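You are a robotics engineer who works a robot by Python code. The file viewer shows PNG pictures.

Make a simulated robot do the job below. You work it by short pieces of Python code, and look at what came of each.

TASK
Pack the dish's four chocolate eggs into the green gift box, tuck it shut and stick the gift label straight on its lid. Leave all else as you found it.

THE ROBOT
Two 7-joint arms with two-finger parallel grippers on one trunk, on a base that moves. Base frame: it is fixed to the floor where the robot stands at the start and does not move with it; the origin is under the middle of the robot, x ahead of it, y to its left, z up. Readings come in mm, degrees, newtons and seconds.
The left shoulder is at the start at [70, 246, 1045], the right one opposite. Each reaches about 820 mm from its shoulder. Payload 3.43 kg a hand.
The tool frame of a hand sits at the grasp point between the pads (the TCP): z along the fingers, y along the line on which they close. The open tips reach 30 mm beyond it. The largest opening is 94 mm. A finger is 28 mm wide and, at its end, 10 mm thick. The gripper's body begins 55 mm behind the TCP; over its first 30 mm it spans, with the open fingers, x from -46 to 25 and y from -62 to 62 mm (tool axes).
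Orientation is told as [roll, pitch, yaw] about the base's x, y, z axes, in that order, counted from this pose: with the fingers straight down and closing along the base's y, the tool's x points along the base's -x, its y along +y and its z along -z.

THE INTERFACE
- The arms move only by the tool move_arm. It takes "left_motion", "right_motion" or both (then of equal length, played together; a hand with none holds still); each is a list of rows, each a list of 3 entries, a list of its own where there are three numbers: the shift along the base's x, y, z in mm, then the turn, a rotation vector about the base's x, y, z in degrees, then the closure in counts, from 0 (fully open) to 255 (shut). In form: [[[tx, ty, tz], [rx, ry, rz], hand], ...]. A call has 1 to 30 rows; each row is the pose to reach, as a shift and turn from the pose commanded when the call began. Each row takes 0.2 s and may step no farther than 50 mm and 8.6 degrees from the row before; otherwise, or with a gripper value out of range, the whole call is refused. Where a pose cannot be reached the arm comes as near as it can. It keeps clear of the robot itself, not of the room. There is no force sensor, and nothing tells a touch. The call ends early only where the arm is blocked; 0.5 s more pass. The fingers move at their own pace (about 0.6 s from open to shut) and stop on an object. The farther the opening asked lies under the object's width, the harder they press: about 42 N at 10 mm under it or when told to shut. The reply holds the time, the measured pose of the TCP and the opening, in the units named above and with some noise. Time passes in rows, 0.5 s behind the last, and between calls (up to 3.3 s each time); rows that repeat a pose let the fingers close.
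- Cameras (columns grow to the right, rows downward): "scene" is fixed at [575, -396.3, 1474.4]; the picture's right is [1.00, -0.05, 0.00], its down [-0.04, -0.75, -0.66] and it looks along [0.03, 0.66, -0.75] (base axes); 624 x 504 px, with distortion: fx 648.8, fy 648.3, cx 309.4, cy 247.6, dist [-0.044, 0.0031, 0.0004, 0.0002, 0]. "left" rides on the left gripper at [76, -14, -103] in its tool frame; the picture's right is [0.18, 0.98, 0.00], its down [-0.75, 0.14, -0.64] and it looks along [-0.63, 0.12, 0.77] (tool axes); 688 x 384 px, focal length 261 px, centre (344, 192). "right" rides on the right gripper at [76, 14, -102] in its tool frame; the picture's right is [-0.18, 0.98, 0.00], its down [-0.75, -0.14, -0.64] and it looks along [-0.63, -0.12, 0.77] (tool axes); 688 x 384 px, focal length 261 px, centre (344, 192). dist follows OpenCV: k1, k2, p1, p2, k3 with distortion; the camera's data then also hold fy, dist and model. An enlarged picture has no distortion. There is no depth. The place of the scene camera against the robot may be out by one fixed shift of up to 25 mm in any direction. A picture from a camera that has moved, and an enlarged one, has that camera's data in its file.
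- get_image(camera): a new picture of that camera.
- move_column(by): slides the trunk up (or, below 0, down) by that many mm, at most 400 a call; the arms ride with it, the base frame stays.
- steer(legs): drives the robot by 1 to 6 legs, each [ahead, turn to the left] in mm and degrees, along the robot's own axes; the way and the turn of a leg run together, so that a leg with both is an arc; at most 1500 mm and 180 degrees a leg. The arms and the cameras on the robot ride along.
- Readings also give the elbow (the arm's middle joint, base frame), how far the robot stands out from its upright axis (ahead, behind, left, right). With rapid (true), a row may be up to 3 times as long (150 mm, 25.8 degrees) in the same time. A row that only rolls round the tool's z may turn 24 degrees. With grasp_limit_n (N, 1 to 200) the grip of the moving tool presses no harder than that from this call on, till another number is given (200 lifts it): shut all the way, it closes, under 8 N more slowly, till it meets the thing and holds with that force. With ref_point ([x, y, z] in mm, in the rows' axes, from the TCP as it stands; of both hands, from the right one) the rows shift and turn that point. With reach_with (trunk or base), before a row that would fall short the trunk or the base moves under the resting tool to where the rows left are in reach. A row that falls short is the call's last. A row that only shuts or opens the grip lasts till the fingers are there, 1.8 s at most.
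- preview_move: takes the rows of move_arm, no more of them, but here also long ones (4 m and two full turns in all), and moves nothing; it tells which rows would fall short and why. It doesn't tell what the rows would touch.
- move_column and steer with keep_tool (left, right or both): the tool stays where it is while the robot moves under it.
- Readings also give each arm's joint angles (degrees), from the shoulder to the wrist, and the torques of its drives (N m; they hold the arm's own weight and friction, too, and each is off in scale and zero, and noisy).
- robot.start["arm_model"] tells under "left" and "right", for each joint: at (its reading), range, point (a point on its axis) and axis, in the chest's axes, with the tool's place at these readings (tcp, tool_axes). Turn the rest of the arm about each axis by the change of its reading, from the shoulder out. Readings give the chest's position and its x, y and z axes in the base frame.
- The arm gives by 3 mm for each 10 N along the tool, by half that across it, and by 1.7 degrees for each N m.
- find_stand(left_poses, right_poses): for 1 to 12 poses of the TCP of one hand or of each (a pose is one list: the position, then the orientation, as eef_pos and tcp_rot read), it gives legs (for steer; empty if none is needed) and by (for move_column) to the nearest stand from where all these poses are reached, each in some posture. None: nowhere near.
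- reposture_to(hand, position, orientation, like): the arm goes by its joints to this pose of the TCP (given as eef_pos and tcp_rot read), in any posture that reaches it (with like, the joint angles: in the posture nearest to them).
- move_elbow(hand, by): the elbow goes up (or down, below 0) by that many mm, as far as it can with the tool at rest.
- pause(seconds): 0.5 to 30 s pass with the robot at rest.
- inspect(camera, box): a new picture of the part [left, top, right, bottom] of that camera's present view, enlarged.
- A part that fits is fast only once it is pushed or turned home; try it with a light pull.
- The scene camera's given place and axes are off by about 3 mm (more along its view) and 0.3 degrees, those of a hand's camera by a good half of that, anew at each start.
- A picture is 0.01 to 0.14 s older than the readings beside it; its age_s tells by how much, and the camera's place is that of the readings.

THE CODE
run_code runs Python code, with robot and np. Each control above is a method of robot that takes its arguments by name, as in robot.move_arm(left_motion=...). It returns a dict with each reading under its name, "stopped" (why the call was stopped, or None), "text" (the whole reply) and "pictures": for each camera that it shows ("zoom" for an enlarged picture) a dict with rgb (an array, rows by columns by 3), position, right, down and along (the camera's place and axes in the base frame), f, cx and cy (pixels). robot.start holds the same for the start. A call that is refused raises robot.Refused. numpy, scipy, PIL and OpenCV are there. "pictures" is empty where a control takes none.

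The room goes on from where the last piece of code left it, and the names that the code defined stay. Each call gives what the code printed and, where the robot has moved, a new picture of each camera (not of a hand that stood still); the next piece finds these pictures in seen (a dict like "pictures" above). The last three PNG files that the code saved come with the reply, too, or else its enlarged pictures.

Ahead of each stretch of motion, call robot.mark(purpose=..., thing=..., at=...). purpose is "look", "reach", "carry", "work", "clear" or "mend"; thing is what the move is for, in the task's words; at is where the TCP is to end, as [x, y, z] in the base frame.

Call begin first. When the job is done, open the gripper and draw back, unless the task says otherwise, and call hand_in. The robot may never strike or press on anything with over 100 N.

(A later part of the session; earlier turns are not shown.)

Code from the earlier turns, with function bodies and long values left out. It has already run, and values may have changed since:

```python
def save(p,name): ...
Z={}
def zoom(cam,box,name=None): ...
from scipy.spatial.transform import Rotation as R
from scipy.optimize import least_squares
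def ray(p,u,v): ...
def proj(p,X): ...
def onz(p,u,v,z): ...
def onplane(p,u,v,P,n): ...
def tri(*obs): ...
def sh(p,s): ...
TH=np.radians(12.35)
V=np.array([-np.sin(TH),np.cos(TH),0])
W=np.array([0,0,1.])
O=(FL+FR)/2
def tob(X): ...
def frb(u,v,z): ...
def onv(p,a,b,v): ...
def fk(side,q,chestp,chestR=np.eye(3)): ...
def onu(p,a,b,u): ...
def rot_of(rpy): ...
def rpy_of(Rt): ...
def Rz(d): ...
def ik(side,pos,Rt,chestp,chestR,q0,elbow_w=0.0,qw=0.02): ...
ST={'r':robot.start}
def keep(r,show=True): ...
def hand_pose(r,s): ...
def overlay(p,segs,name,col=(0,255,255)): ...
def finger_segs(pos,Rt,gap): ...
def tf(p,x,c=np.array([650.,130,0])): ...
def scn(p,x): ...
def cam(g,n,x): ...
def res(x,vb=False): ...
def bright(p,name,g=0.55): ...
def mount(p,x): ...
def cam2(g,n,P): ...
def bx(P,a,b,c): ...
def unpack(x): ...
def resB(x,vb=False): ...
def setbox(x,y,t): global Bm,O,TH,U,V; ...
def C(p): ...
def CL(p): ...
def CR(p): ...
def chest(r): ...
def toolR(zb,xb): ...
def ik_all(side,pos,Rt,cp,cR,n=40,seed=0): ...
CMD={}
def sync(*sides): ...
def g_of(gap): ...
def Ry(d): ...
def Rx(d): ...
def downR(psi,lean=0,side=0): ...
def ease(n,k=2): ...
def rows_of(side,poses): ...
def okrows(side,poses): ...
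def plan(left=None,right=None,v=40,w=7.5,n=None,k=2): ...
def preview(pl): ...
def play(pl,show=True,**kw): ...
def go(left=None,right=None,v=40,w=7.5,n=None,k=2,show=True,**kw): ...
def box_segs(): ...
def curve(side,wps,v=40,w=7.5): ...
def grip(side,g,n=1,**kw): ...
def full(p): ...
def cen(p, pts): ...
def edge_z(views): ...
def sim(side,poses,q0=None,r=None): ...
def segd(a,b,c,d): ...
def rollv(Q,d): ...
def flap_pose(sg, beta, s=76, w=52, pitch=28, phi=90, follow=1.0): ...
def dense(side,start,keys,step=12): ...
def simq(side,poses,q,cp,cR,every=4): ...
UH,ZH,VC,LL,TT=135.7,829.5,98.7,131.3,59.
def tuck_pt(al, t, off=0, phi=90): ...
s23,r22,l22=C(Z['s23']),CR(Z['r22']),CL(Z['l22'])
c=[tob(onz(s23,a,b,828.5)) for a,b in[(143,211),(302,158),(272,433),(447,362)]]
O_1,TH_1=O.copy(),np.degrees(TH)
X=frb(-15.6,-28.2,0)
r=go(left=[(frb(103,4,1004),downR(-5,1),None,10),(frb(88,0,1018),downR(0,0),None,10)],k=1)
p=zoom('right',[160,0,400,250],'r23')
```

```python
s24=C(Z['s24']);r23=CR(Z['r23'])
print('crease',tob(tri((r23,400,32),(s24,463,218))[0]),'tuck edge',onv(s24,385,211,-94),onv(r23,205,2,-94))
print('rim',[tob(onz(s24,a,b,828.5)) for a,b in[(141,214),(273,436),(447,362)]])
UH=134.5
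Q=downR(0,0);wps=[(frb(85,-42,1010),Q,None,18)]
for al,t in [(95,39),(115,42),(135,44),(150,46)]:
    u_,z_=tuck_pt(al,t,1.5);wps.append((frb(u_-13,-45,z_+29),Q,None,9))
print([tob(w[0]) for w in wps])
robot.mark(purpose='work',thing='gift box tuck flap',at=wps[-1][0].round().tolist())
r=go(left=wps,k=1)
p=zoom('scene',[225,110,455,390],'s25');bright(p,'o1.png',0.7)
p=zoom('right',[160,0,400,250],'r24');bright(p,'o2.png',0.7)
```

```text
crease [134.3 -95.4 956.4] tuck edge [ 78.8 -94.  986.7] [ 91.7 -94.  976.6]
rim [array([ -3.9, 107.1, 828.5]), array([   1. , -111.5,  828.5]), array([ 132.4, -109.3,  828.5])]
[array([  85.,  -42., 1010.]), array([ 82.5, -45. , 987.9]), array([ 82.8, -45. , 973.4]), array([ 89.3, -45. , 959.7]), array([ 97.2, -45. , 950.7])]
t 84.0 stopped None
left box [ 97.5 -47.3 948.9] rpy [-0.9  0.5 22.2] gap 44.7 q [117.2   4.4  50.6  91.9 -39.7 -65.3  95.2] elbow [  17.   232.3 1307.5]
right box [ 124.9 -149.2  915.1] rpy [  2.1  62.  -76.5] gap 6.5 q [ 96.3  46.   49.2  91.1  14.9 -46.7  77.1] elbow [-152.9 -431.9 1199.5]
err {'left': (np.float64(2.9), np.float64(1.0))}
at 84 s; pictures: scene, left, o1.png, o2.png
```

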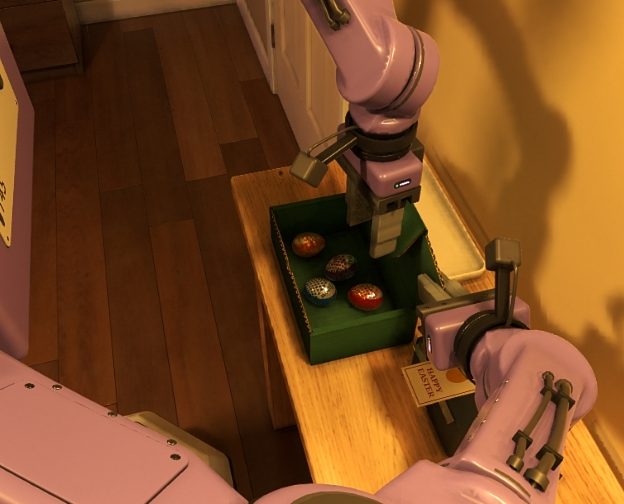

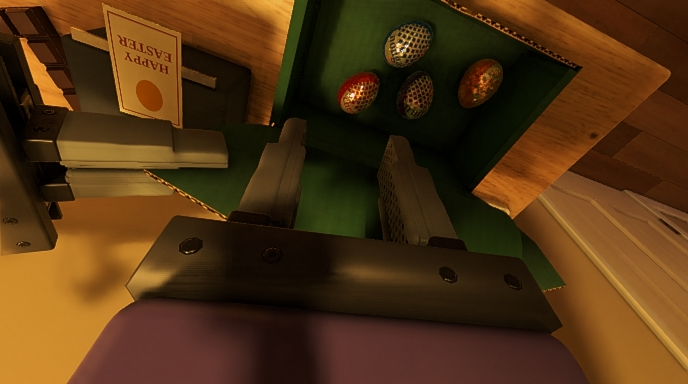

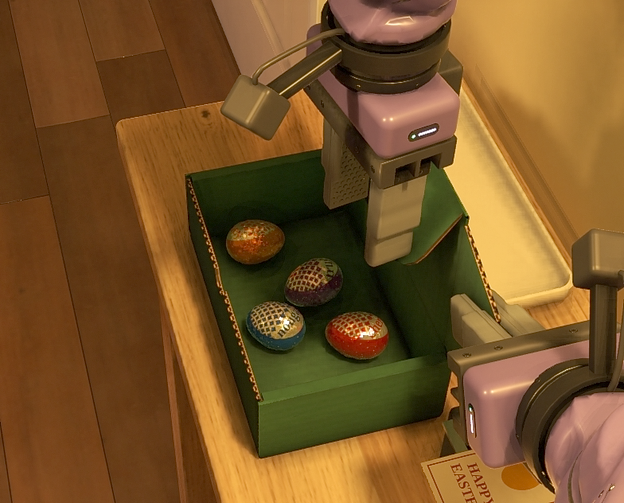

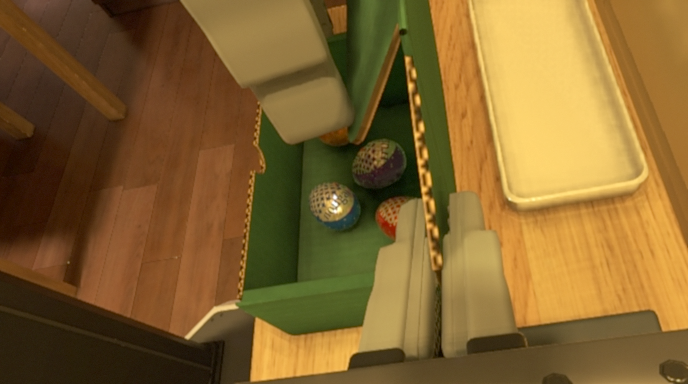

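```python
def refit_box(pFL,pFR,pBR=None,z=828.5):
    FLw,FRw=onz(*pFL,z),onz(*pFR,z);d=FLw-FRw;t=np.degrees(np.arctan2(-d[0],d[1]))
    if pBR is not None:
        e=onz(*pBR,z)-FRw;t=(2*t+np.degrees(np.arctan2(e[1],e[0])))/3
    m=(FLw+FRw)/2;print('old frame: origin',tob(m),'dyaw',round(t-np.degrees(TH),1),'yaw',round(t,1),'width',np.linalg.norm(d).round(1))
    setbox(m[0],m[1],t)
s25=C(Z['s25']);r24=CR(Z['r24'])
refit_box((s25,185,175),(s25,258,404),(s25,447,358))
print('r cam',tob(onz(r24,238,305,828.5)),tob(onz(r24,370,287,828.5)),tob(onz(r24,296,335,761)))
lf=CL(seen['left']);print('l cam',tob(onz(lf,582,68,828.5)),tob(onz(lf,475,191,828.5)),tob(onz(lf,300,0,828.5)),tob(onz(lf,270,123,828.5)))
print('crease',tob(tri((r24,403,32),(s25,464,218))[0]),'tuck edge',tob(tri((r24,358,143),(s25,415,262))[0]))
print(tob(CMD['left'][0]),tob(CMD['right'][0]))
UH=135.7
keys=[(frb(45,-35,962),downR(8,0),None,22),(frb(35,70,985),downR(35,0,-15)),(frb(70,190,985),downR(70,0,-40)),flap_pose(1,0,s=122,w=130)+(g_of(24),)]
pl=plan(left=keys);preview(pl)
cp,cR=chest(ST['r']);print(simq('left',pl['left'],np.array(ST['r']['left_joint angles']),cp,cR,2)[1:])
```

```text
old frame: origin [ 22.5  23.  828.5] dyaw -9.9 yaw 12.4 width 219.9
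r cam [   1.2 -111.8  828.5] [  81.1 -113.3  828.5] [   2.9 -111.1  761. ]
l cam [  1.9 112.2 828.5] [134.4 114.2 828.5] [  37.2 -106.6  828.5] [ 134.8 -109.9  828.5]
crease [131.8 -96.2 954.8] tuck edge [105.5 -93.5 917.3]
[ 85.3 -54.  950.7] [ 130.2 -151.5  914.9]
18 rows: every row is in reach
     [ 77. -52. 952.] [119.   4.  50.  94. -40. -65.  97.] 0.0 [ -47.  205. 1318.]
     [ 46. -36. 961.] [123.   8.  50. 104. -42. -63.  99.] 0.0 [ -58.  223. 1337.]
     [ 38.   7. 975.] [128.  20.  46. 113. -43. -56. 103.] 0.0 [ -77.  283. 1350.]
     [ 35.  64. 985.] [133.  34.  40. 121. -45. -51. 105.] 0.0 [-112.  353. 1348.]
     [ 39. 111. 985.] [134.  48.  35. 122. -41. -52. 102.] 0.0 [-146.  411. 1318.]
     [ 52. 156. 985.] [133.  60.  32. 118. -33. -56.  99.] 0.0 [-179.  450. 1284.]
     [ 70. 190. 985.] [131.  68.  32. 112. -24. -59.  98.] 0.0 [-199.  467. 1257.]
     [ 97. 213. 974.] [120.  67.  37.  99.  -5. -65.  91.] 0.0 [-185.  465. 1238.]
     [129. 227. 955.] [107.  62.  43.  86.  13. -72.  87.] 0.0 [-155.  451. 1218.]
     [136. 229. 952.] [104.  60.  44.  83.  16. -74.  87.] 0.0 [-148.  447. 1212.]
(np.float64(0.0), 22, 11)
at 84 s; pictures: scene
```

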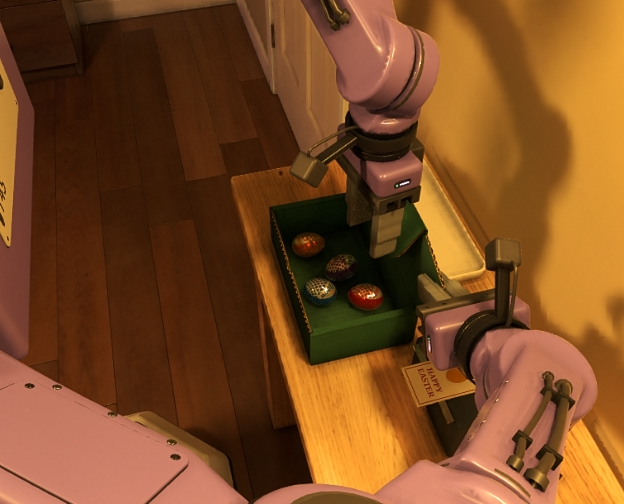

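```python
robot.mark(purpose='reach',thing='gift box left side flap',at=flap_pose(1,0,s=84)[0].round().tolist())
r=play(pl)
p=zoom('scene',[255,100,475,380],'s26');bright(p,'o1.png',0.7)
p=zoom('right',[160,0,400,250],'r25');bright(p,'o2.png',0.7)
p=zoom('left',[220,0,520,200],'l25');bright(p,'o3.png',0.6)
```

```text
t 88.3 stopped None
left box [137.3 228.8 948.8] rpy [ -0.4  62.7 102.5] gap 25.1 q [104.2  59.6  42.9  82.2  18.1 -73.9  85.4] elbow [-146.   445.7 1212.2]
right box [ 131.2 -152.8  913.4] rpy [  2.   62.1 -76.6] gap 6.5 q [ 96.5  46.1  49.2  91.2  14.9 -46.8  77.2] elbow [ -93.7 -480.7 1200.1]
err {'left': (np.float64(3.1), np.float64(0.8))}
at 88 s; pictures: scene, left, o1.png, o2.png, o3.png
```

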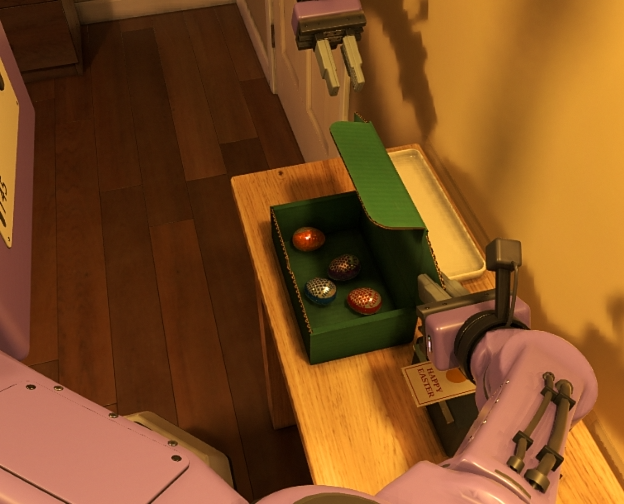

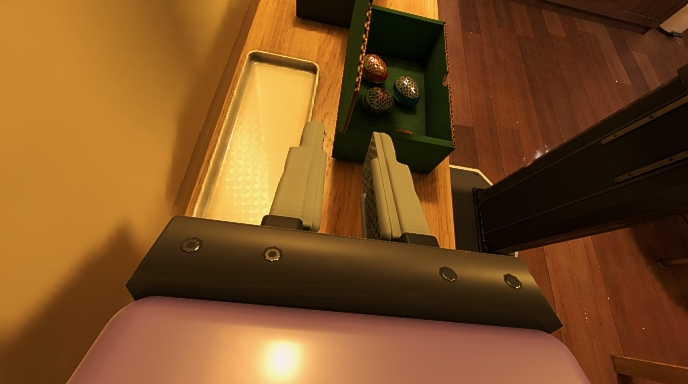

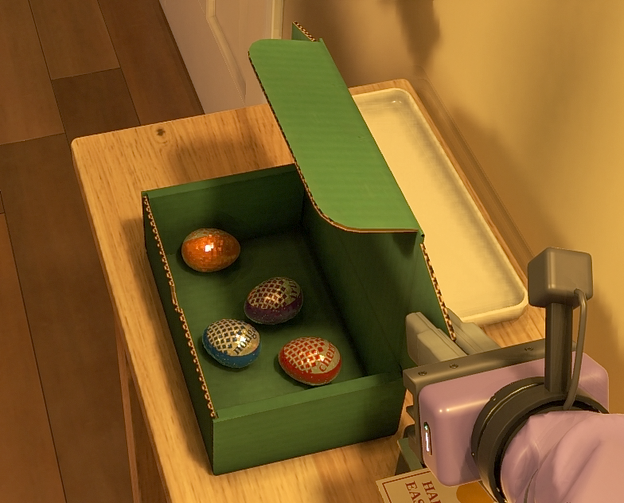

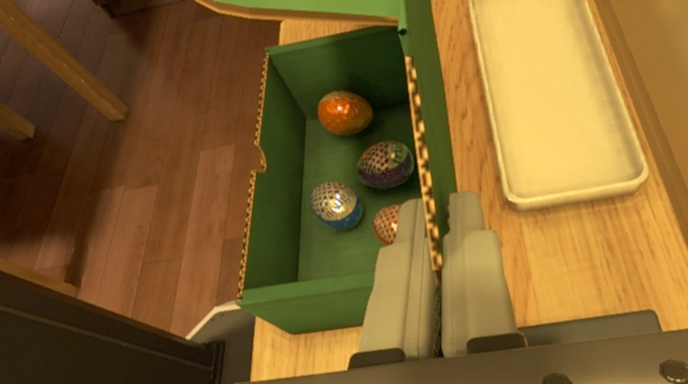

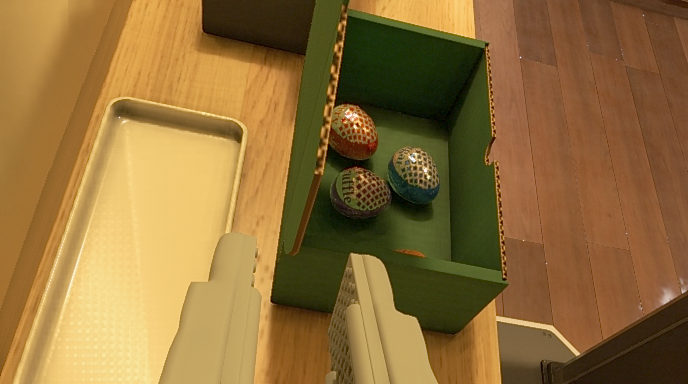

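```python
s26,r25,l25=C(Z['s26']),CR(Z['r25']),CL(Z['l25'])
print('rim',[tob(onz(s26,a,b,828.5)) for a,b in[(141,192),(214,420)]],'l cam',[tob(onz(l25,a,b,828.5)) for a,b in[(509,285),(489,44),(283,246)]],tob(onz(l25,457,335,761)),tob(onz(l25,271,302,761)))
X,e=tri((l25,320,172),(s26,294,23));print('dustL outer top',tob(X),e)
print('dustL',onv(l25,320,172,157),onv(l25,298,252,157),onv(l25,347,0,105))
print('dustR',onv(r25,437,266,-157),onv(r25,410,58,-99))
cr=tob(tri((r25,403,32),(s26,421,235))[0]);tp=onv(s26,345,229,-92);print('crease',cr,'tuck',tp,'alpha',np.degrees(np.arctan2(cr[0]-tp[0],tp[2]-cr[2])))
print('tuck L tip',onv(s26,258,42,90),onv(s26,321,39,96))
def about(pose,P,axis,deg):
    M=R.from_rotvec(np.array(axis)/np.linalg.norm(axis)*np.radians(deg)).as_matrix()
    return (P+M@(pose[0]-P),M@pose[1])
def foldpose(pose,sg,beta,dphi,uc=135.0):
    p=about(pose,frb(uc,sg*VC,0),W,sg*beta)
    return about(p,frb(UH,0,ZH),V,-dphi)
SEQ=[(b,0) for b in (15,30,45,60,75)]+[(88,4),(95,12),(95,22),(95,32),(95,43)]
cp,cR=chest(ST['r'])
for side,sg,p0 in [('right',-1,CMD['right']),('left',1,flap_pose(1,0,s=84))]:
    keys=[p0]+[foldpose(p0,sg,b,d) for b,d in SEQ];print(side)
    print(simq(side,dense(side,CMD[side],keys),np.array(ST['r'][side+'_joint angles']),cp,cR,4)[1:])
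```

```text
rim [array([  1.7, 111. , 828.5]), array([   0.3, -108.6,  828.5])] l cam [array([  0.3, 111.1, 828.5]), array([  -0.8, -105.8,  828.5]), array([136.7, 111.7, 828.5])] [  0.5 111.5 761. ] [135.8 109.4 761. ]
dustL outer top [134.7 154.5 931.1] [0.9 0.9]
dustL [134.2 157.  933.3] [134.  157.  887.2] [134.  105.  957.8]
dustR [ 131.4 -157.   928.1] [132.2 -99.  948.6]
crease [132.3 -97.3 956.1] tuck [ 85.  -92.  970.4] alpha 73.14290784806286
tuck L tip [ 86.6  90.  971.2] [135.2  96.  959.4]
right
     [ 128. -151.  915.] [ 97.  48.  49.  96.  14. -40.  75.] 0.0 [-103. -488. 1199.]
     [ 109. -145.  915.] [ 92.  58.  55. 112.  12.  -8.  65.] 0.0 [-139. -520. 1181.]
     [  95. -134.  915.] [ 70.  62.  76. 124.  -8.  25.  66.] 0.0 [-165. -530. 1132.]
     [  86. -119.  915.] [ 63.  54.  79. 129. -25.  61.  69.] 0.0 [-143. -505. 1101.]
     [  80. -101.  914.] [ 60.  40.  79. 126. -41.  97.  65.] 0.0 [-106. -450. 1069.]
     [ 64. -89. 900.] [ 56.  27.  73. 117. -70. 125.  62.] 0.0 [ -93. -394. 1035.]
     [ 45. -89. 872.] [  48.   23.   67.  103. -100.  134.   64.] 0.0 [-113. -373.  999.]
     [ 39. -89. 856.] [  43.   20.   67.   93. -113.  137.   65.] 0.0 [-127. -359.  980.]
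(np.float64(0.0), 15, 9)
left
     [136. 195. 935.] [103.  57.  43.  85.  17. -68.  83.] 0.0 [-134.  436. 1210.]
     [130. 150. 914.] [101.  57.  44.  94.  15. -48.  77.] 0.0 [-134.  437. 1204.]
     [111. 145. 914.] [100.  68.  45. 111.  13. -19.  68.] 0.0 [-181.  466. 1195.]
     [ 97. 135. 914.] [ 68.  76.  77. 125.  -5.  13.  69.] 0.1 [-220.  479. 1150.]
     [ 88. 120. 914.] [ 60.  70.  82. 132. -25.  50.  75.] 0.0 [-202.  468. 1125.]
     [ 79. 103. 911.] [ 55.  56.  82. 132. -43.  88.  71.] 0.0 [-161.  431. 1084.]
     [ 59.  95. 892.] [ 47.  46.  78. 124. -77. 110.  72.] 0.0 [-154.  395. 1037.]
     [ 43.  95. 863.] [  38.   40.   75.  107. -107.  120.   78.] 0.0 [-168.  369.  999.]
     [ 40.  95. 855.] [  36.   38.   75.  102. -114.  122.   79.] 0.0 [-171.  360.  989.]
(np.float64(0.1), 11, 13)
at 88 s; pictures: none, as the robot has not moved
```

```python
sync();UH=134.4
r=go(left=[flap_pose(1,0,s=102,w=86)+(None,22),flap_pose(1,0,s=84)+(None,15)],k=1)
r=grip('left',255,grasp_limit_n=12)
sync();UH=134.8
P0={'left':CMD['left'],'right':CMD['right']}
def both(b,d): return {'left':foldpose(P0['left'],1,b,d,134.3),'right':foldpose(P0['right'],-1,b,d,132.6)}
def arc(bd):
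    out={'left':[],'right':[]}
    for b,d in bd:
        x=both(b,d)
        for s_ in out: out[s_].append(x[s_]+(255,))
    return out
e=ease(18,2);bs=95*e;ds=np.clip((bs-70)/25,0,1)**2*10
pl=arc(zip(bs,ds));print([okrows(s_,pl[s_]) for s_ in pl]);preview(pl)
```

```text
t 90.5 stopped None
left box [133.4 149.4 912.9] rpy [ -0.3  61.9 102.3] gap 25.2 q [ 97.8  52.8  46.4  86.5  15.9 -59.7  79.6] elbow [-115.5  424.9 1197.5]
right box [ 131.3 -152.7  913.4] rpy [  2.   62.1 -76.6] gap 6.5 q [ 96.3  46.   49.2  91.1  15.  -46.9  77. ] elbow [ -95.1 -481.2 1199.3]
err {'left': (np.float64(1.8), np.float64(0.2))}
gap 7.0 [133.4 149.4 912.6] None
[True, True]
18 rows: every row is in reach
at 92 s; pictures: scene, left
```

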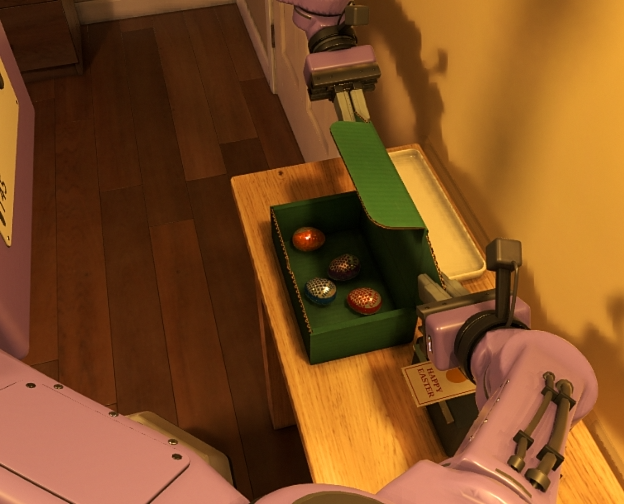

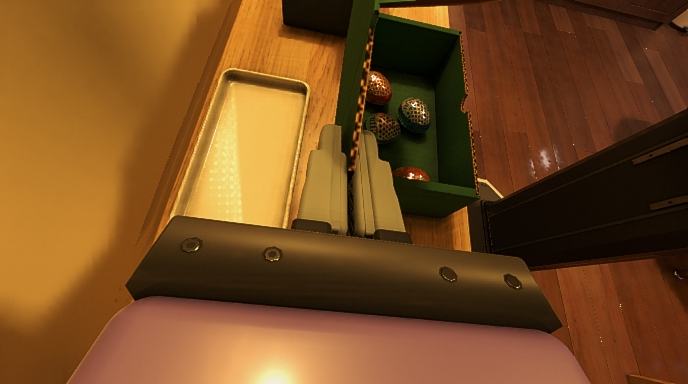

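```python
robot.mark(purpose='work',thing='gift box side flaps',at=pl['right'][-1][0].round().tolist())
r=play(pl)
p=zoom('scene',[255,100,475,380],'s27');bright(p,'o1.png',0.7)
p=zoom('right',[130,0,560,240],'r27');bright(p,'o2.png',0.6)
p=zoom('left',[130,0,560,240],'l27');bright(p,'o3.png',0.5)
```

```text
t 96.5 stopped None
left box [ 70.8  93.7 903.4] rpy [   2.8   71.5 -160.2] gap 7.1 q [ 41.2  48.3  90.  127.6 -62.4 102.9  65.6] elbow [-166.9  401.2 1032. ]
right box [ 65.5 -91.3 902.8] rpy [  -3.2   72.2 -176.2] gap 6.5 q [ 46.3  30.6  84.3 118.9 -67.9 117.7  58.2] elbow [-121.5 -409.7 1010.9]
err {'left': (np.float64(1.2), np.float64(0.6)), 'right': (np.float64(1.6), np.float64(0.9))}
at 96 s; pictures: scene, right, left, o1.png, o2.png, o3.png
```

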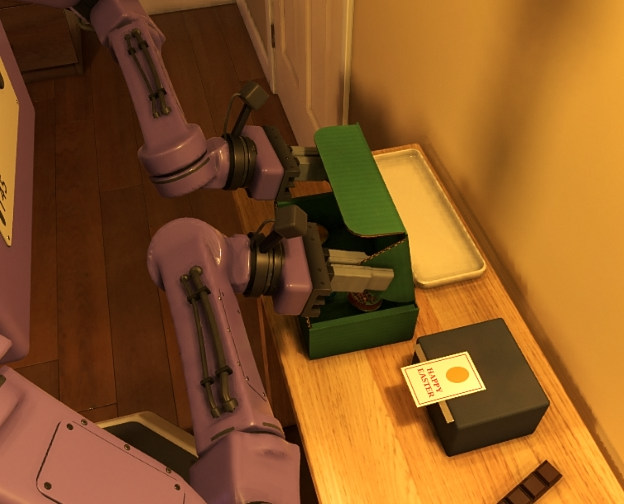

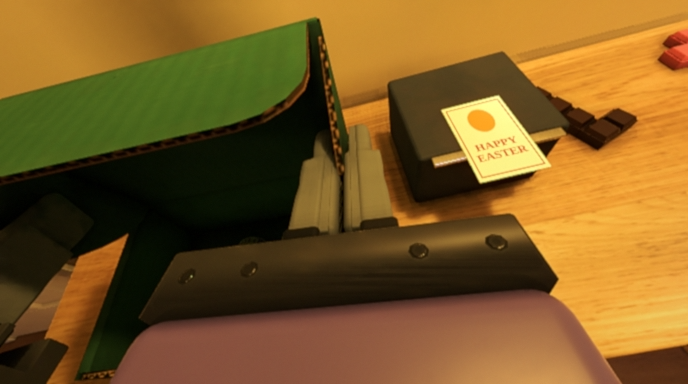

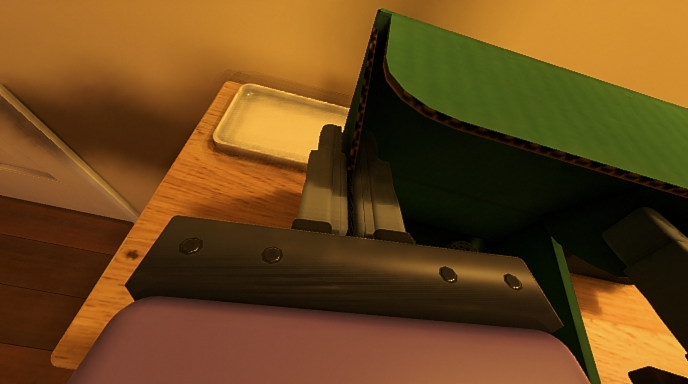

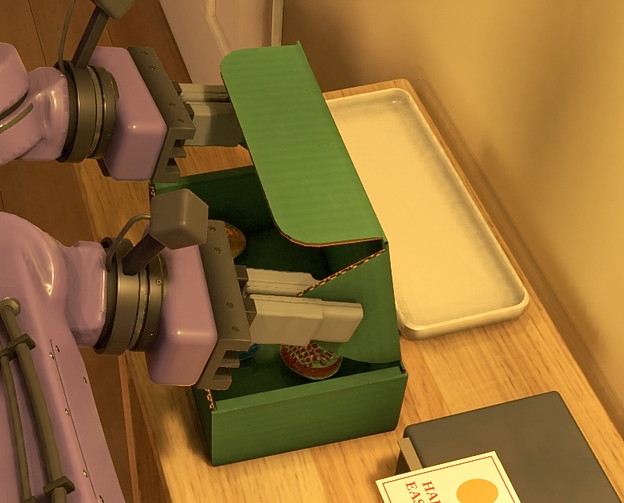

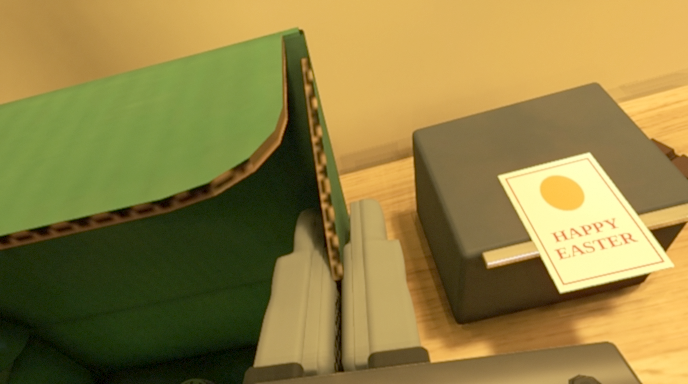

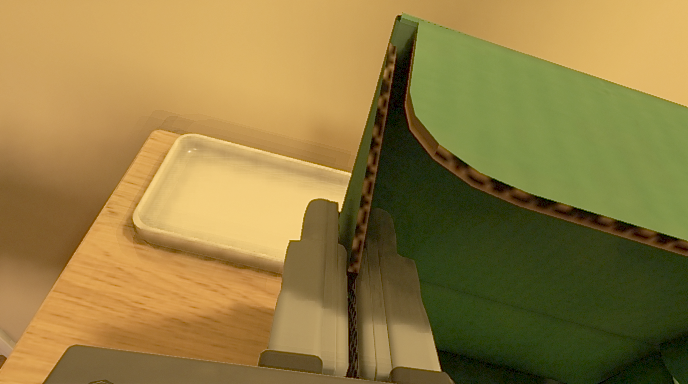

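```python
s27=C(Z['s27'])
print('box',tob(onz(s27,211,411,828.5)),tob(onz(s27,213,466,761)),tob(onz(s27,408,372,828.5)),tob(onz(s27,397,430,761)))
e=ease(9,2);pl=arc([(95,10+31.5*x) for x in e])
robot.mark(purpose='work',thing='gift box lid',at=pl['right'][-1][0].round().tolist())
r=play(pl)
p=zoom('scene',[255,170,455,380],'s28');bright(p,'o1.png',0.7)
p=zoom('right',[130,0,560,240],'r28');bright(p,'o2.png',0.6)
p=zoom('left',[130,0,560,240],'l28');bright(p,'o3.png',0.5)
```

```text
box [   0.3 -101.2  828.5] [   1.3 -101.9  761. ] [ 137.6 -106.1  828.5] [ 137.1 -108.2  761. ]
t 98.6 stopped None
left box [ 42.9  94.1 858.5] rpy [166.1  76.4   2.8] gap 7.1 q [  31.1   39.1   81.7  103.7 -112.4  115.9   80.1] elbow [-185.4  364.8  981.5]
right box [ 38.3 -92.  856.3] rpy [-165.7   76.1   22. ] gap 6.5 q [  37.6   22.8   73.7   95.  -112.3  128.2   69.3] elbow [-148.3 -373.1  970.3]
err {'left': (np.float64(1.5), np.float64(0.3)), 'right': (np.float64(1.7), np.float64(0.5))}
at 99 s; pictures: scene, right, left, o1.png, o2.png, o3.png
```

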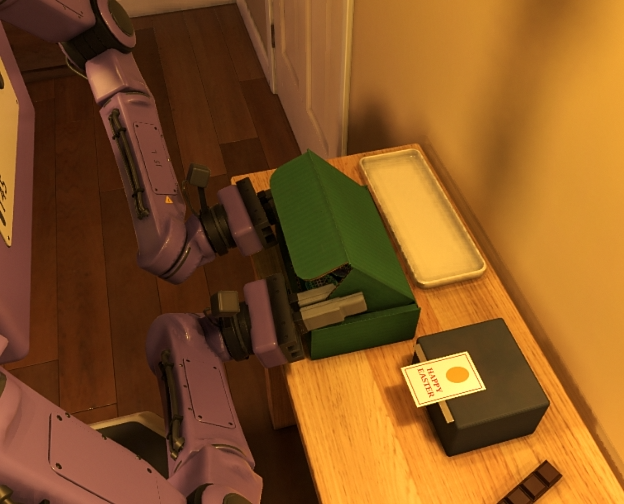

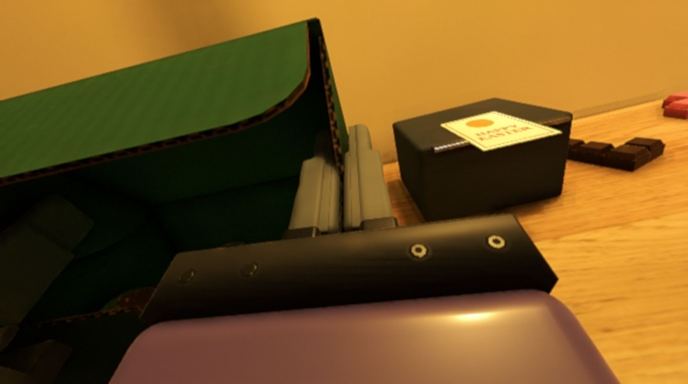

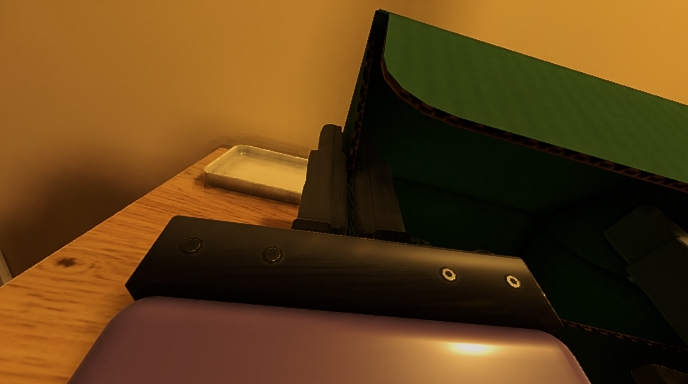

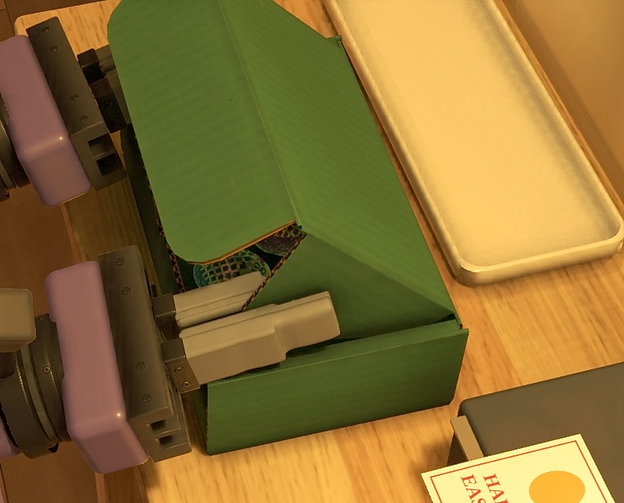

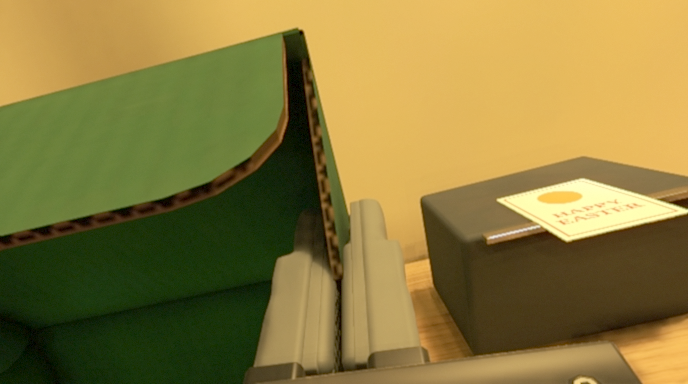

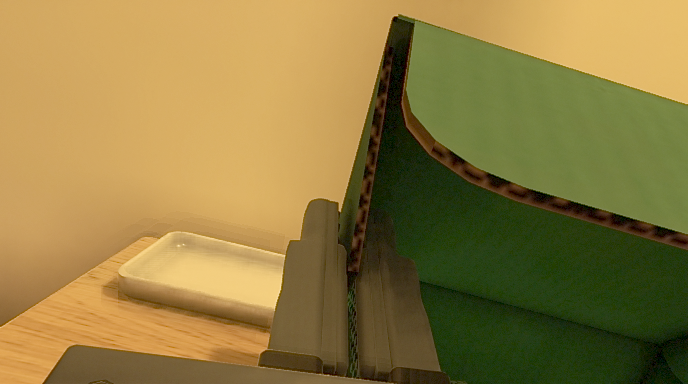

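```python
s28=C(Z['s28'])
pts_=[(onz(s28,210,455,761),(0.8,-110.2)),(onz(s28,452,402,761),(135.6,-110.2)),(onz(s28,468,329,828.5),(136.3,-110.2)),(onz(s28,342,37,828.5),(136.3,110.2))]
print([tob(a) for a,b in pts_])
def fit_frame(pts_):
    f=least_squares(lambda x:np.concatenate([(np.array([x[0],x[1],0])+Rz(x[2])@np.array([b[0],b[1],0])-a)[:2] for a,b in pts_]),[O[0],O[1],np.degrees(TH)])
    print('moved',tob([f.x[0],f.x[1],0]),'dyaw',round(f.x[2]-np.degrees(TH),1),'res',np.abs(f.fun).max().round(1));setbox(*f.x)
fit_frame(pts_)
print('crease R',onv(s28,299,226,-99),'hinge R',onv(s28,455,318,-101),'tuck R',onv(s28,215,256,-94))
print(tob(CMD['left'][0]),tob(CMD['right'][0]))
def fwdR(pitch,yaw=0): 
    M=Rz(yaw)@Ry(pitch);return toolR(M@np.array([1,0,0.]),M@np.array([0,0,1.]))
def lid_pt(phi,s,off=1.5):
    ph=np.radians(phi);return np.array([UH-s*np.cos(ph)+off*np.sin(ph),ZH+s*np.sin(ph)+off*np.cos(ph)])
def tip_at(uz,v,Q,loc=(-13,0,29)): return frb(uz[0],v,uz[1])-Q@np.array(loc,float)
QL=fwdR(62,-8)
b=tob(CMD['left'][0]);Q0=CMD['left'][1]
keysL=[(frb(b[0]-58,b[1],b[2]+1),Q0,None,20),(frb(b[0]-72,b[1]+45,b[2]+25),fwdR(0,-8),None,30),(frb(-25,135,950),fwdR(30,-10),g_of(8)),(frb(35,65,975),fwdR(55,-9)),(tip_at(lid_pt(54,112),35,QL),QL,None,25),(tip_at(lid_pt(50,112),35,QL),QL,None,8)]
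print([tob(k[0]) for k in keysL])
pl=plan(left=keysL,k=1);preview(pl)
cp,cR=chest(ST['r']);print(simq('left',pl['left'],np.array(ST['r']['left_joint angles']),cp,cR,2)[1:])
```

```text
[array([   4.1, -103.5,  761. ]), array([ 139.2, -106.4,  761. ]), array([ 139.2, -107.1,  828.5]), array([147.1, 115.5, 828.5])]
moved [6.8 7.8 0. ] dyaw -1.7 res 1.8
crease R [ 45.7 -99.  921.7] hinge R [ 132.6 -101.   826. ] tuck R [  7.2 -94.  905.1]
[ 32.2  86.6 858. ] [ 33.4 -99.6 855.3]
[array([-25.8,  86.6, 859. ]), array([-39.8, 131.6, 883. ]), array([-25., 135., 950.]), array([ 35.,  65., 975.]), array([ 68.1,  35.3, 952.7]), array([ 61.8,  35.3, 948. ])]
17 rows: left hand would fall short: row 9, 10, 11, 12, 13, 14, 15, 16, 17 (row 9: joint 4 at its end (1 is at the shoulder); short by 18.0 mm and 7.0 degrees; another posture of the arm reaches the last pose; with reach_with the robot looks for a place from which the rows are in reach)
     [ 19.  87. 858.] [  29.   39.   82.  105. -115.  117.   78.] 0.0 [-212.  354.  981.]
     [-21.  87. 859.] [  24.   41.   82.  108. -122.  121.   74.] 0.0 [-234.  360.  975.]
     [-37. 115. 870.] [  30.   54.   75.  121. -112.  109.   82.] 0.0 [-240.  410. 1024.]
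     [-39. 133. 897.] [ 38.  69.  71. 136. -94.  90.  87.] 0.0 [-258.  451. 1085.]
     [-31. 135. 934.] [ 46.  72.  72. 142. -72.  81.  83.] 32.5 [-255.  459. 1108.]
     [-15. 126. 959.] [ 67.  66.  75. 142. -24.  80.  67.] 59.9 [-202.  446. 1130.]
     [ 26.  75. 974.] [ 78.  57.  85. 142.   9.  93.  53.] 2.2 [-152.  421. 1154.]
     [ 64.  38. 958.] [ 79.  45.  88. 127.  20.  95.  49.] 0.0 [-106.  378. 1148.]
     [ 62.  35. 948.] [ 78.  44.  87. 126.  21.  95.  49.] 0.0 [-103.  373. 1144.]
(np.float64(59.9), 2, 33)
at 99 s; pictures: scene
```

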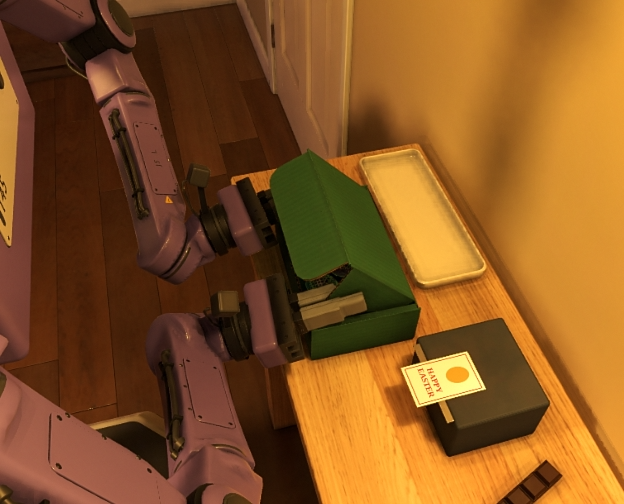

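```python
r28,l28=CR(Z['r28']),CL(Z['l28'])
p=zoom('scene',[255,130,400,250],'s29');bright(p,'o1.png',0.65)
p=zoom('scene',[290,275,440,375],'s30');bright(p,'o2.png',0.65)
X,e=tri((r28,300,32),(s28,299,226));print('crease R',tob(X),e)
print('crease L ray',[tob(onz(l28,398,17,z)) for z in (922,928)])
p=zoom('scene',[255,255,400,375],'s31');overlay(C(p),finger_segs(*hand_pose(ST['r'],'right'),6.5),'o3.png')
```

```text
crease R [  44.8 -102.4  924.6] [0.8 0.8]
crease L ray [array([ -2.6,  91.9, 922. ]), array([ 32.7,  91.2, 928. ])]
at 99 s; pictures: o1.png, o2.png, o3.png
```

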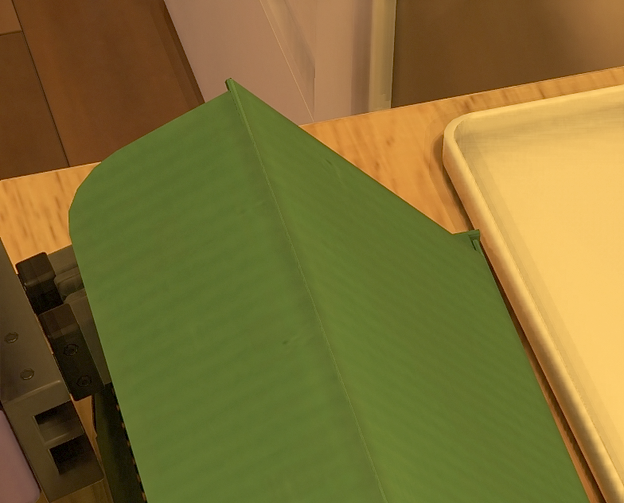

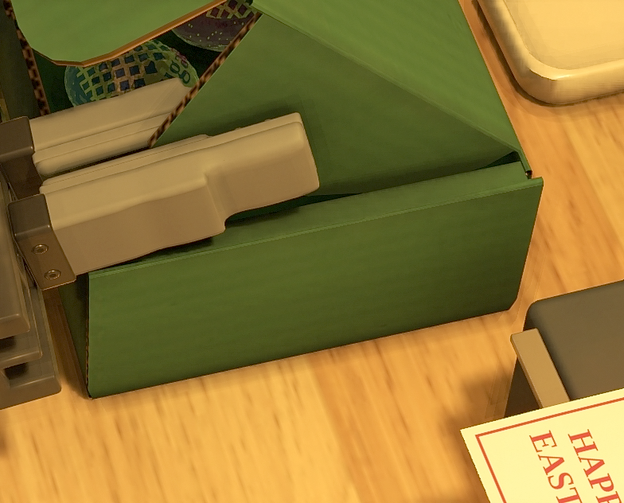

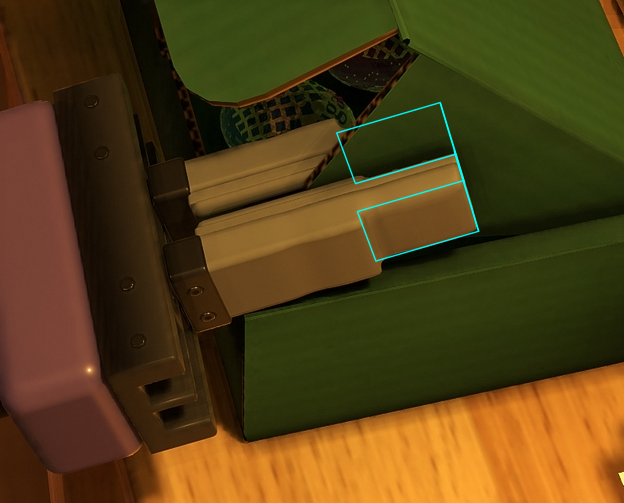

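```python
X=frb(-0.8,-1.0,0);setbox(X[0],X[1],np.degrees(TH)+0.3)
def pivot_pose(pose,dphi,dpitch,dz=0,dv=0):
    p,Q=pose;c0=p+12*Q[:,2]
    c1=about((c0,Q),frb(UH,0,ZH),V,-dphi)[0]+dz*W+dv*V
    Q1=about((c0,Q),c0,V,dpitch)[1]
    return (c1-12*Q1[:,2],Q1)
e=ease(5,1)
pl={'left':[pivot_pose(CMD['left'],5.5*x,10.5*x,-2.5*x,2*x)+(255,) for x in e],'right':[pivot_pose(CMD['right'],5.5*x,10.5*x,0,2*x)+(255,) for x in e]}
print(tob(pl['left'][-1][0]),tob(pl['right'][-1][0]))
robot.mark(purpose='work',thing='gift box lid',at=pl['right'][-1][0].round().tolist())
r=play(pl,grasp_limit_n=8)
p=zoom('scene',[255,130,400,250],'s29');bright(p,'o1.png',0.65)
p=zoom('scene',[290,275,440,375],'s30');bright(p,'o2.png',0.65)
```

```text
[ 30.5  89.4 848.9] [ 31.1 -96.8 848.7]
t 100.0 stopped None
left box [ 29.9  91.  850. ] rpy [142.8  86.3 -20.1] gap 6.7 q [  31.9   41.9   81.7  110.  -100.3  110.9   78.7] elbow [-201.6  366.6  992.4]
right box [ 31.6 -94.1 848.4] rpy [-145.2   85.4   42. ] gap 5.8 q [  38.1   24.3   74.6  100.7 -101.2  124.3   68.4] elbow [-145.4 -390.1  969.7]
err {'left': (np.float64(2.0), np.float64(0.3)), 'right': (np.float64(2.8), np.float64(0.9))}
at 100 s; pictures: scene, right, left, o1.png, o2.png
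```

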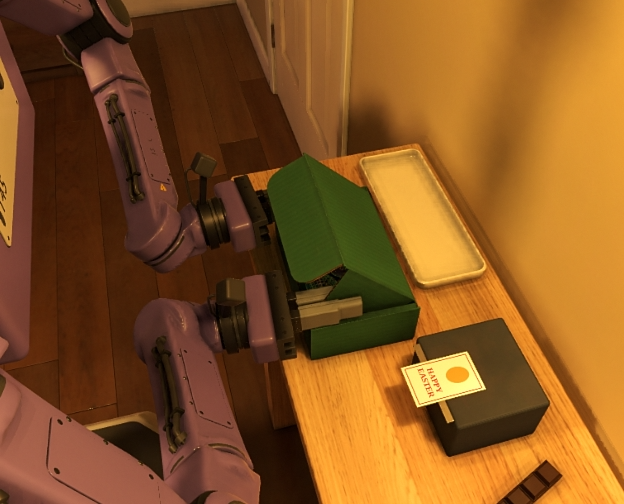

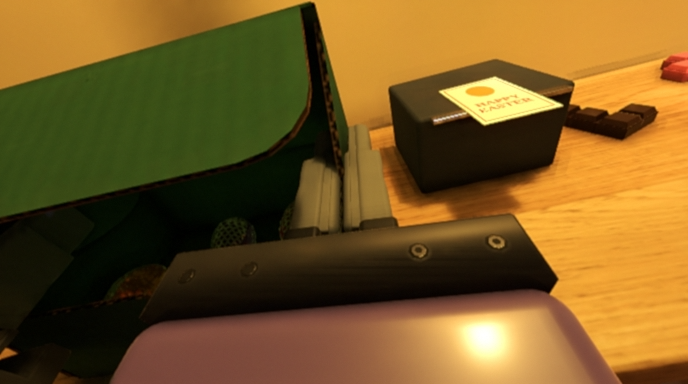

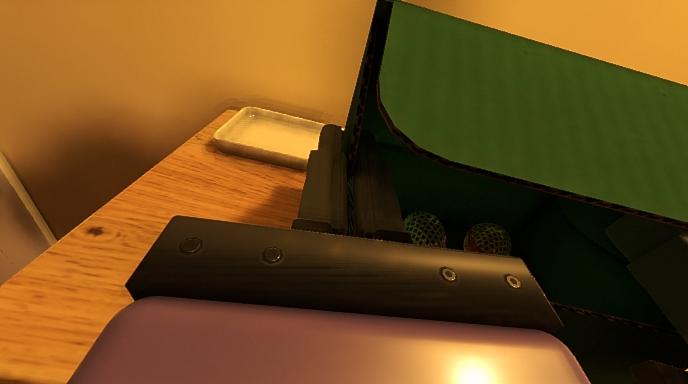

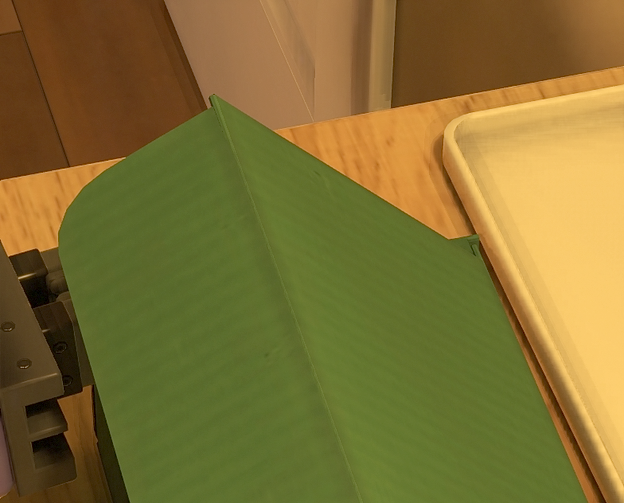

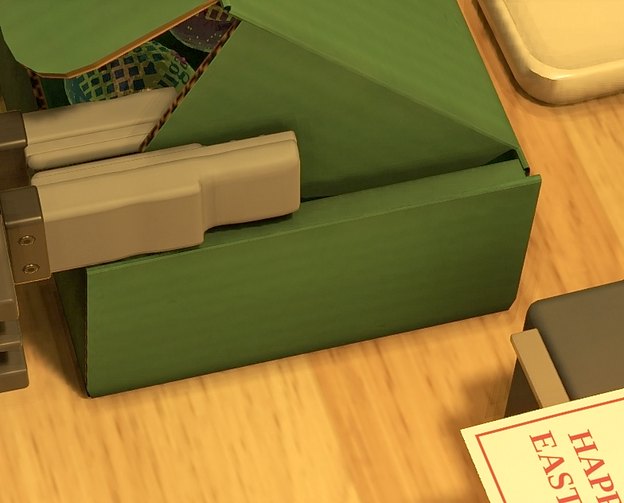

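```python
s29,s30=C(Z['s29']),C(Z['s30'])
pts_=[(onz(s30,90,397,761),(0.8,-110.2)),(onz(s30,512,309,761),(135.6,-110.2)),(onz(s30,541,176,828.5),(136.3,-110.2)),(onz(s29,480,235,828.5),(136.3,110.2)),(onz(s30,87,274,828.5),(0,-110.2))]
fit_frame(pts_)
cR_=onv(s30,229,8,-100);cL_=onv(s29,215,97,100);print(cR_,cL_,[np.degrees(np.arctan2(x[2]-ZH,UH-x[0])).round(1) for x in(cR_,cL_)],onv(s30,70,74,-93))
print(tob(CMD['left'][0]),tob(CMD['right'][0]))
QL=fwdR(55,-12)
b=tob(CMD['left'][0]);Q0=CMD['left'][1]
keysL=[(frb(b[0]-52,b[1]+3,b[2]+2),Q0,g_of(26),20),(frb(b[0]-58,b[1]+48,b[2]+14),fwdR(-2,-10),None,30),(frb(-5,150,915),fwdR(8,-16),None),(frb(32,95,962),fwdR(28,-16),g_of(10)),(tip_at(lid_pt(52,112),38,QL),QL,None,25),(tip_at(lid_pt(46,112),38,QL),QL,None,8)]
print([tob(k[0]) for k in keysL])
pl=plan(left=keysL,k=1);preview(pl)
cp,cR=chest(ST['r']);print(simq('left',pl['left'],np.array(ST['r']['left_joint angles']),cp,cR,2)[1:])
```

```text
moved [0.1 0.5 0. ] dyaw -0.3 res 1.2
[  40.8 -100.   921.5] [ 42.1 100.  918.1] [np.float64(44.4), np.float64(43.7)] [ -0.7 -93.  897.4]
[ 30.   89.1 848.9] [ 31.6 -97.1 848.7]
[array([-22. ,  92.1, 850.9]), array([-28. , 137.1, 862.9]), array([ -5., 150., 915.]), array([ 32.,  95., 962.]), array([ 61.2,  39.2, 949.9]), array([ 52.2,  39.2, 942.3])]
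16 rows: left hand would fall short: row 9, 10, 11, 12 (row 9: joint 4 at its end (1 is at the shoulder); short by 19.0 mm and 4.0 degrees; another posture of the arm reaches the last pose; with reach_with the robot looks for a place from which the rows are in reach)
     [ 17.  89. 849.] [  30.   42.   81.  111. -102.  112.   77.] 0.0 [-213.  366.  990.]
     [-20.  92. 851.] [  26.   44.   81.  115. -109.  116.   74.] 0.0 [-232.  373.  986.]
     [-28. 127. 858.] [  33.   58.   73.  121. -107.  101.   89.] 0.0 [-240.  422. 1040.]
     [ -9. 150. 908.] [ 44.  76.  72. 135. -88.  73. 100.] 0.0 [-270.  466. 1118.]
     [ 19. 120. 953.] [ 56.  74.  77. 142. -51.  64.  83.] 15.8 [-246.  463. 1129.]
     [ 41.  78. 961.] [ 70.  62.  80. 142. -16.  77.  63.] 5.7 [-182.  437. 1134.]
     [ 59.  45. 954.] [ 76.  51.  84. 134.   5.  87.  54.] 0.0 [-129.  400. 1139.]
     [ 57.  39. 945.] [ 76.  47.  85. 131.  13.  89.  51.] 0.0 [-117.  389. 1140.]
     [ 52.  39. 942.] [ 76.  48.  84. 132.  12.  90.  52.] 0.0 [-118.  389. 1138.]
(np.float64(17.9), 2, 20)
at 100 s; pictures: scene
```

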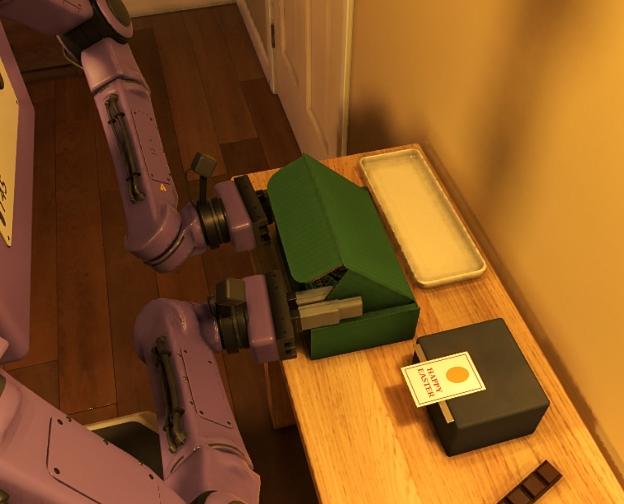

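```python
robot.mark(purpose='clear',thing='gift box left side flap',at=frb(-20,145,875).round().tolist())
r=grip('left',g_of(24))
r=go(left=[(frb(b[0]-52,b[1]+3,b[2]+2),Q0,None,20),(frb(b[0]-50,b[1]+56,b[2]+26),fwdR(0,-14),None,30)],k=1)
p=zoom('left',[300,0,660,260],'l30');bright(p,'o1.png',0.5)
p=zoom('scene',[240,130,440,380],'s31');bright(p,'o2.png',0.65)
keysL=[(frb(22,154,918),fwdR(3,-16),g_of(10)),(frb(58,125,962),fwdR(15,-16)),(frb(68,70,968),fwdR(36,-14)),(tip_at(lid_pt(52,112),38,QL),QL,None,25),(tip_at(lid_pt(45,112),38,QL),QL,None,8)]
pl=plan(left=keysL,k=1);preview(pl)
```

```text
gap 24.1 [ 29.2  90.9 850. ] None
t 102.5 stopped None
left box [-20.9 147.3 876.3] rpy [  51.8   89.6 -131.5] gap 24.1 q [  41.4   68.5   67.5  126.4 -102.4   85.9  101.2] elbow [-248.6  451.6 1089. ]
right box [ 30.7 -95.2 848. ] rpy [-145.3   85.6   42.2] gap 5.8 q [  38.1   24.4   74.6  100.9 -101.1  124.3   68.3] elbow [-143.2 -391.5  969.7]
err {'left': (np.float64(2.7), np.float64(0.4))}
12 rows: every row is in reach
at 102 s; pictures: scene, left, o1.png, o2.png
```

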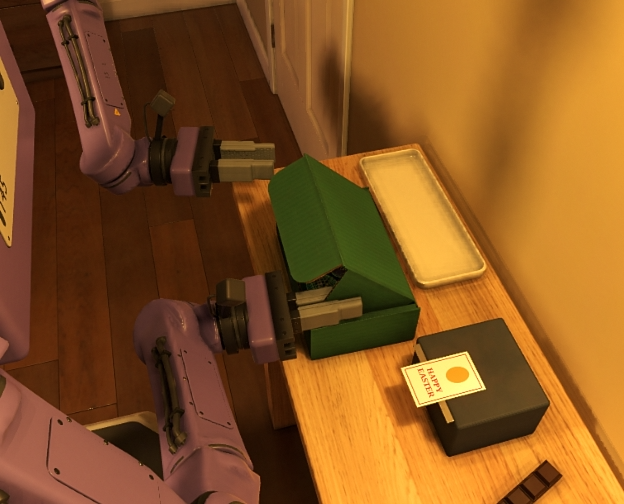

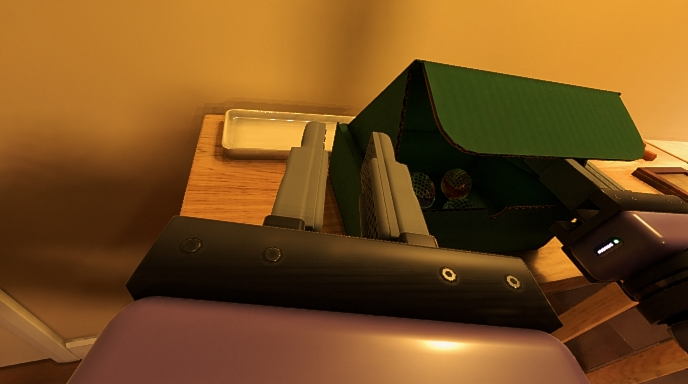

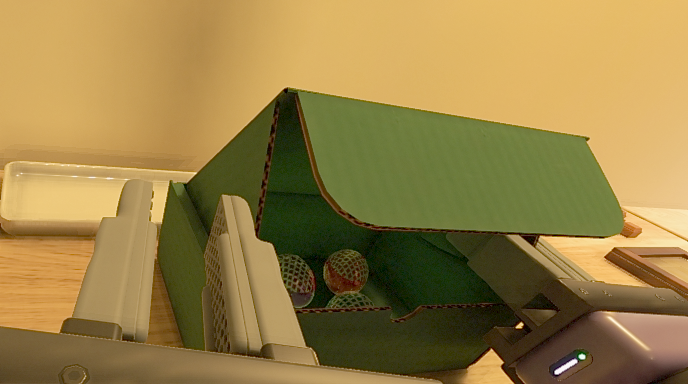

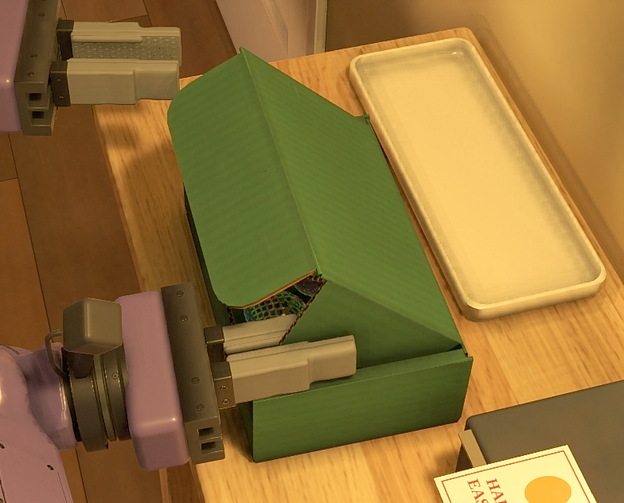

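```python
robot.mark(purpose='reach',thing='gift box lid',at=keysL[-1][0].round().tolist())
r=play(pl)
p=zoom('scene',[240,130,440,380],'s32');bright(p,'o1.png',0.65)
```

```text
t 105.5 stopped None
left box [ 50.9  40.8 940.5] rpy [  0.   34.9 178.6] gap 12.3 q [ 78.8  47.8  82.  132.3  12.9  88.5  53.4] elbow [-117.4  388.5 1145.1]
right box [ 30.7 -95.2 847.9] rpy [-144.9   85.7   42.3] gap 5.8 q [  38.2   24.6   74.7  101.3 -101.   124.3   68. ] elbow [-144.3 -391.1  970.2]
err {'left': (np.float64(1.7), np.float64(0.1))}
at 106 s; pictures: scene, left, o1.png
```

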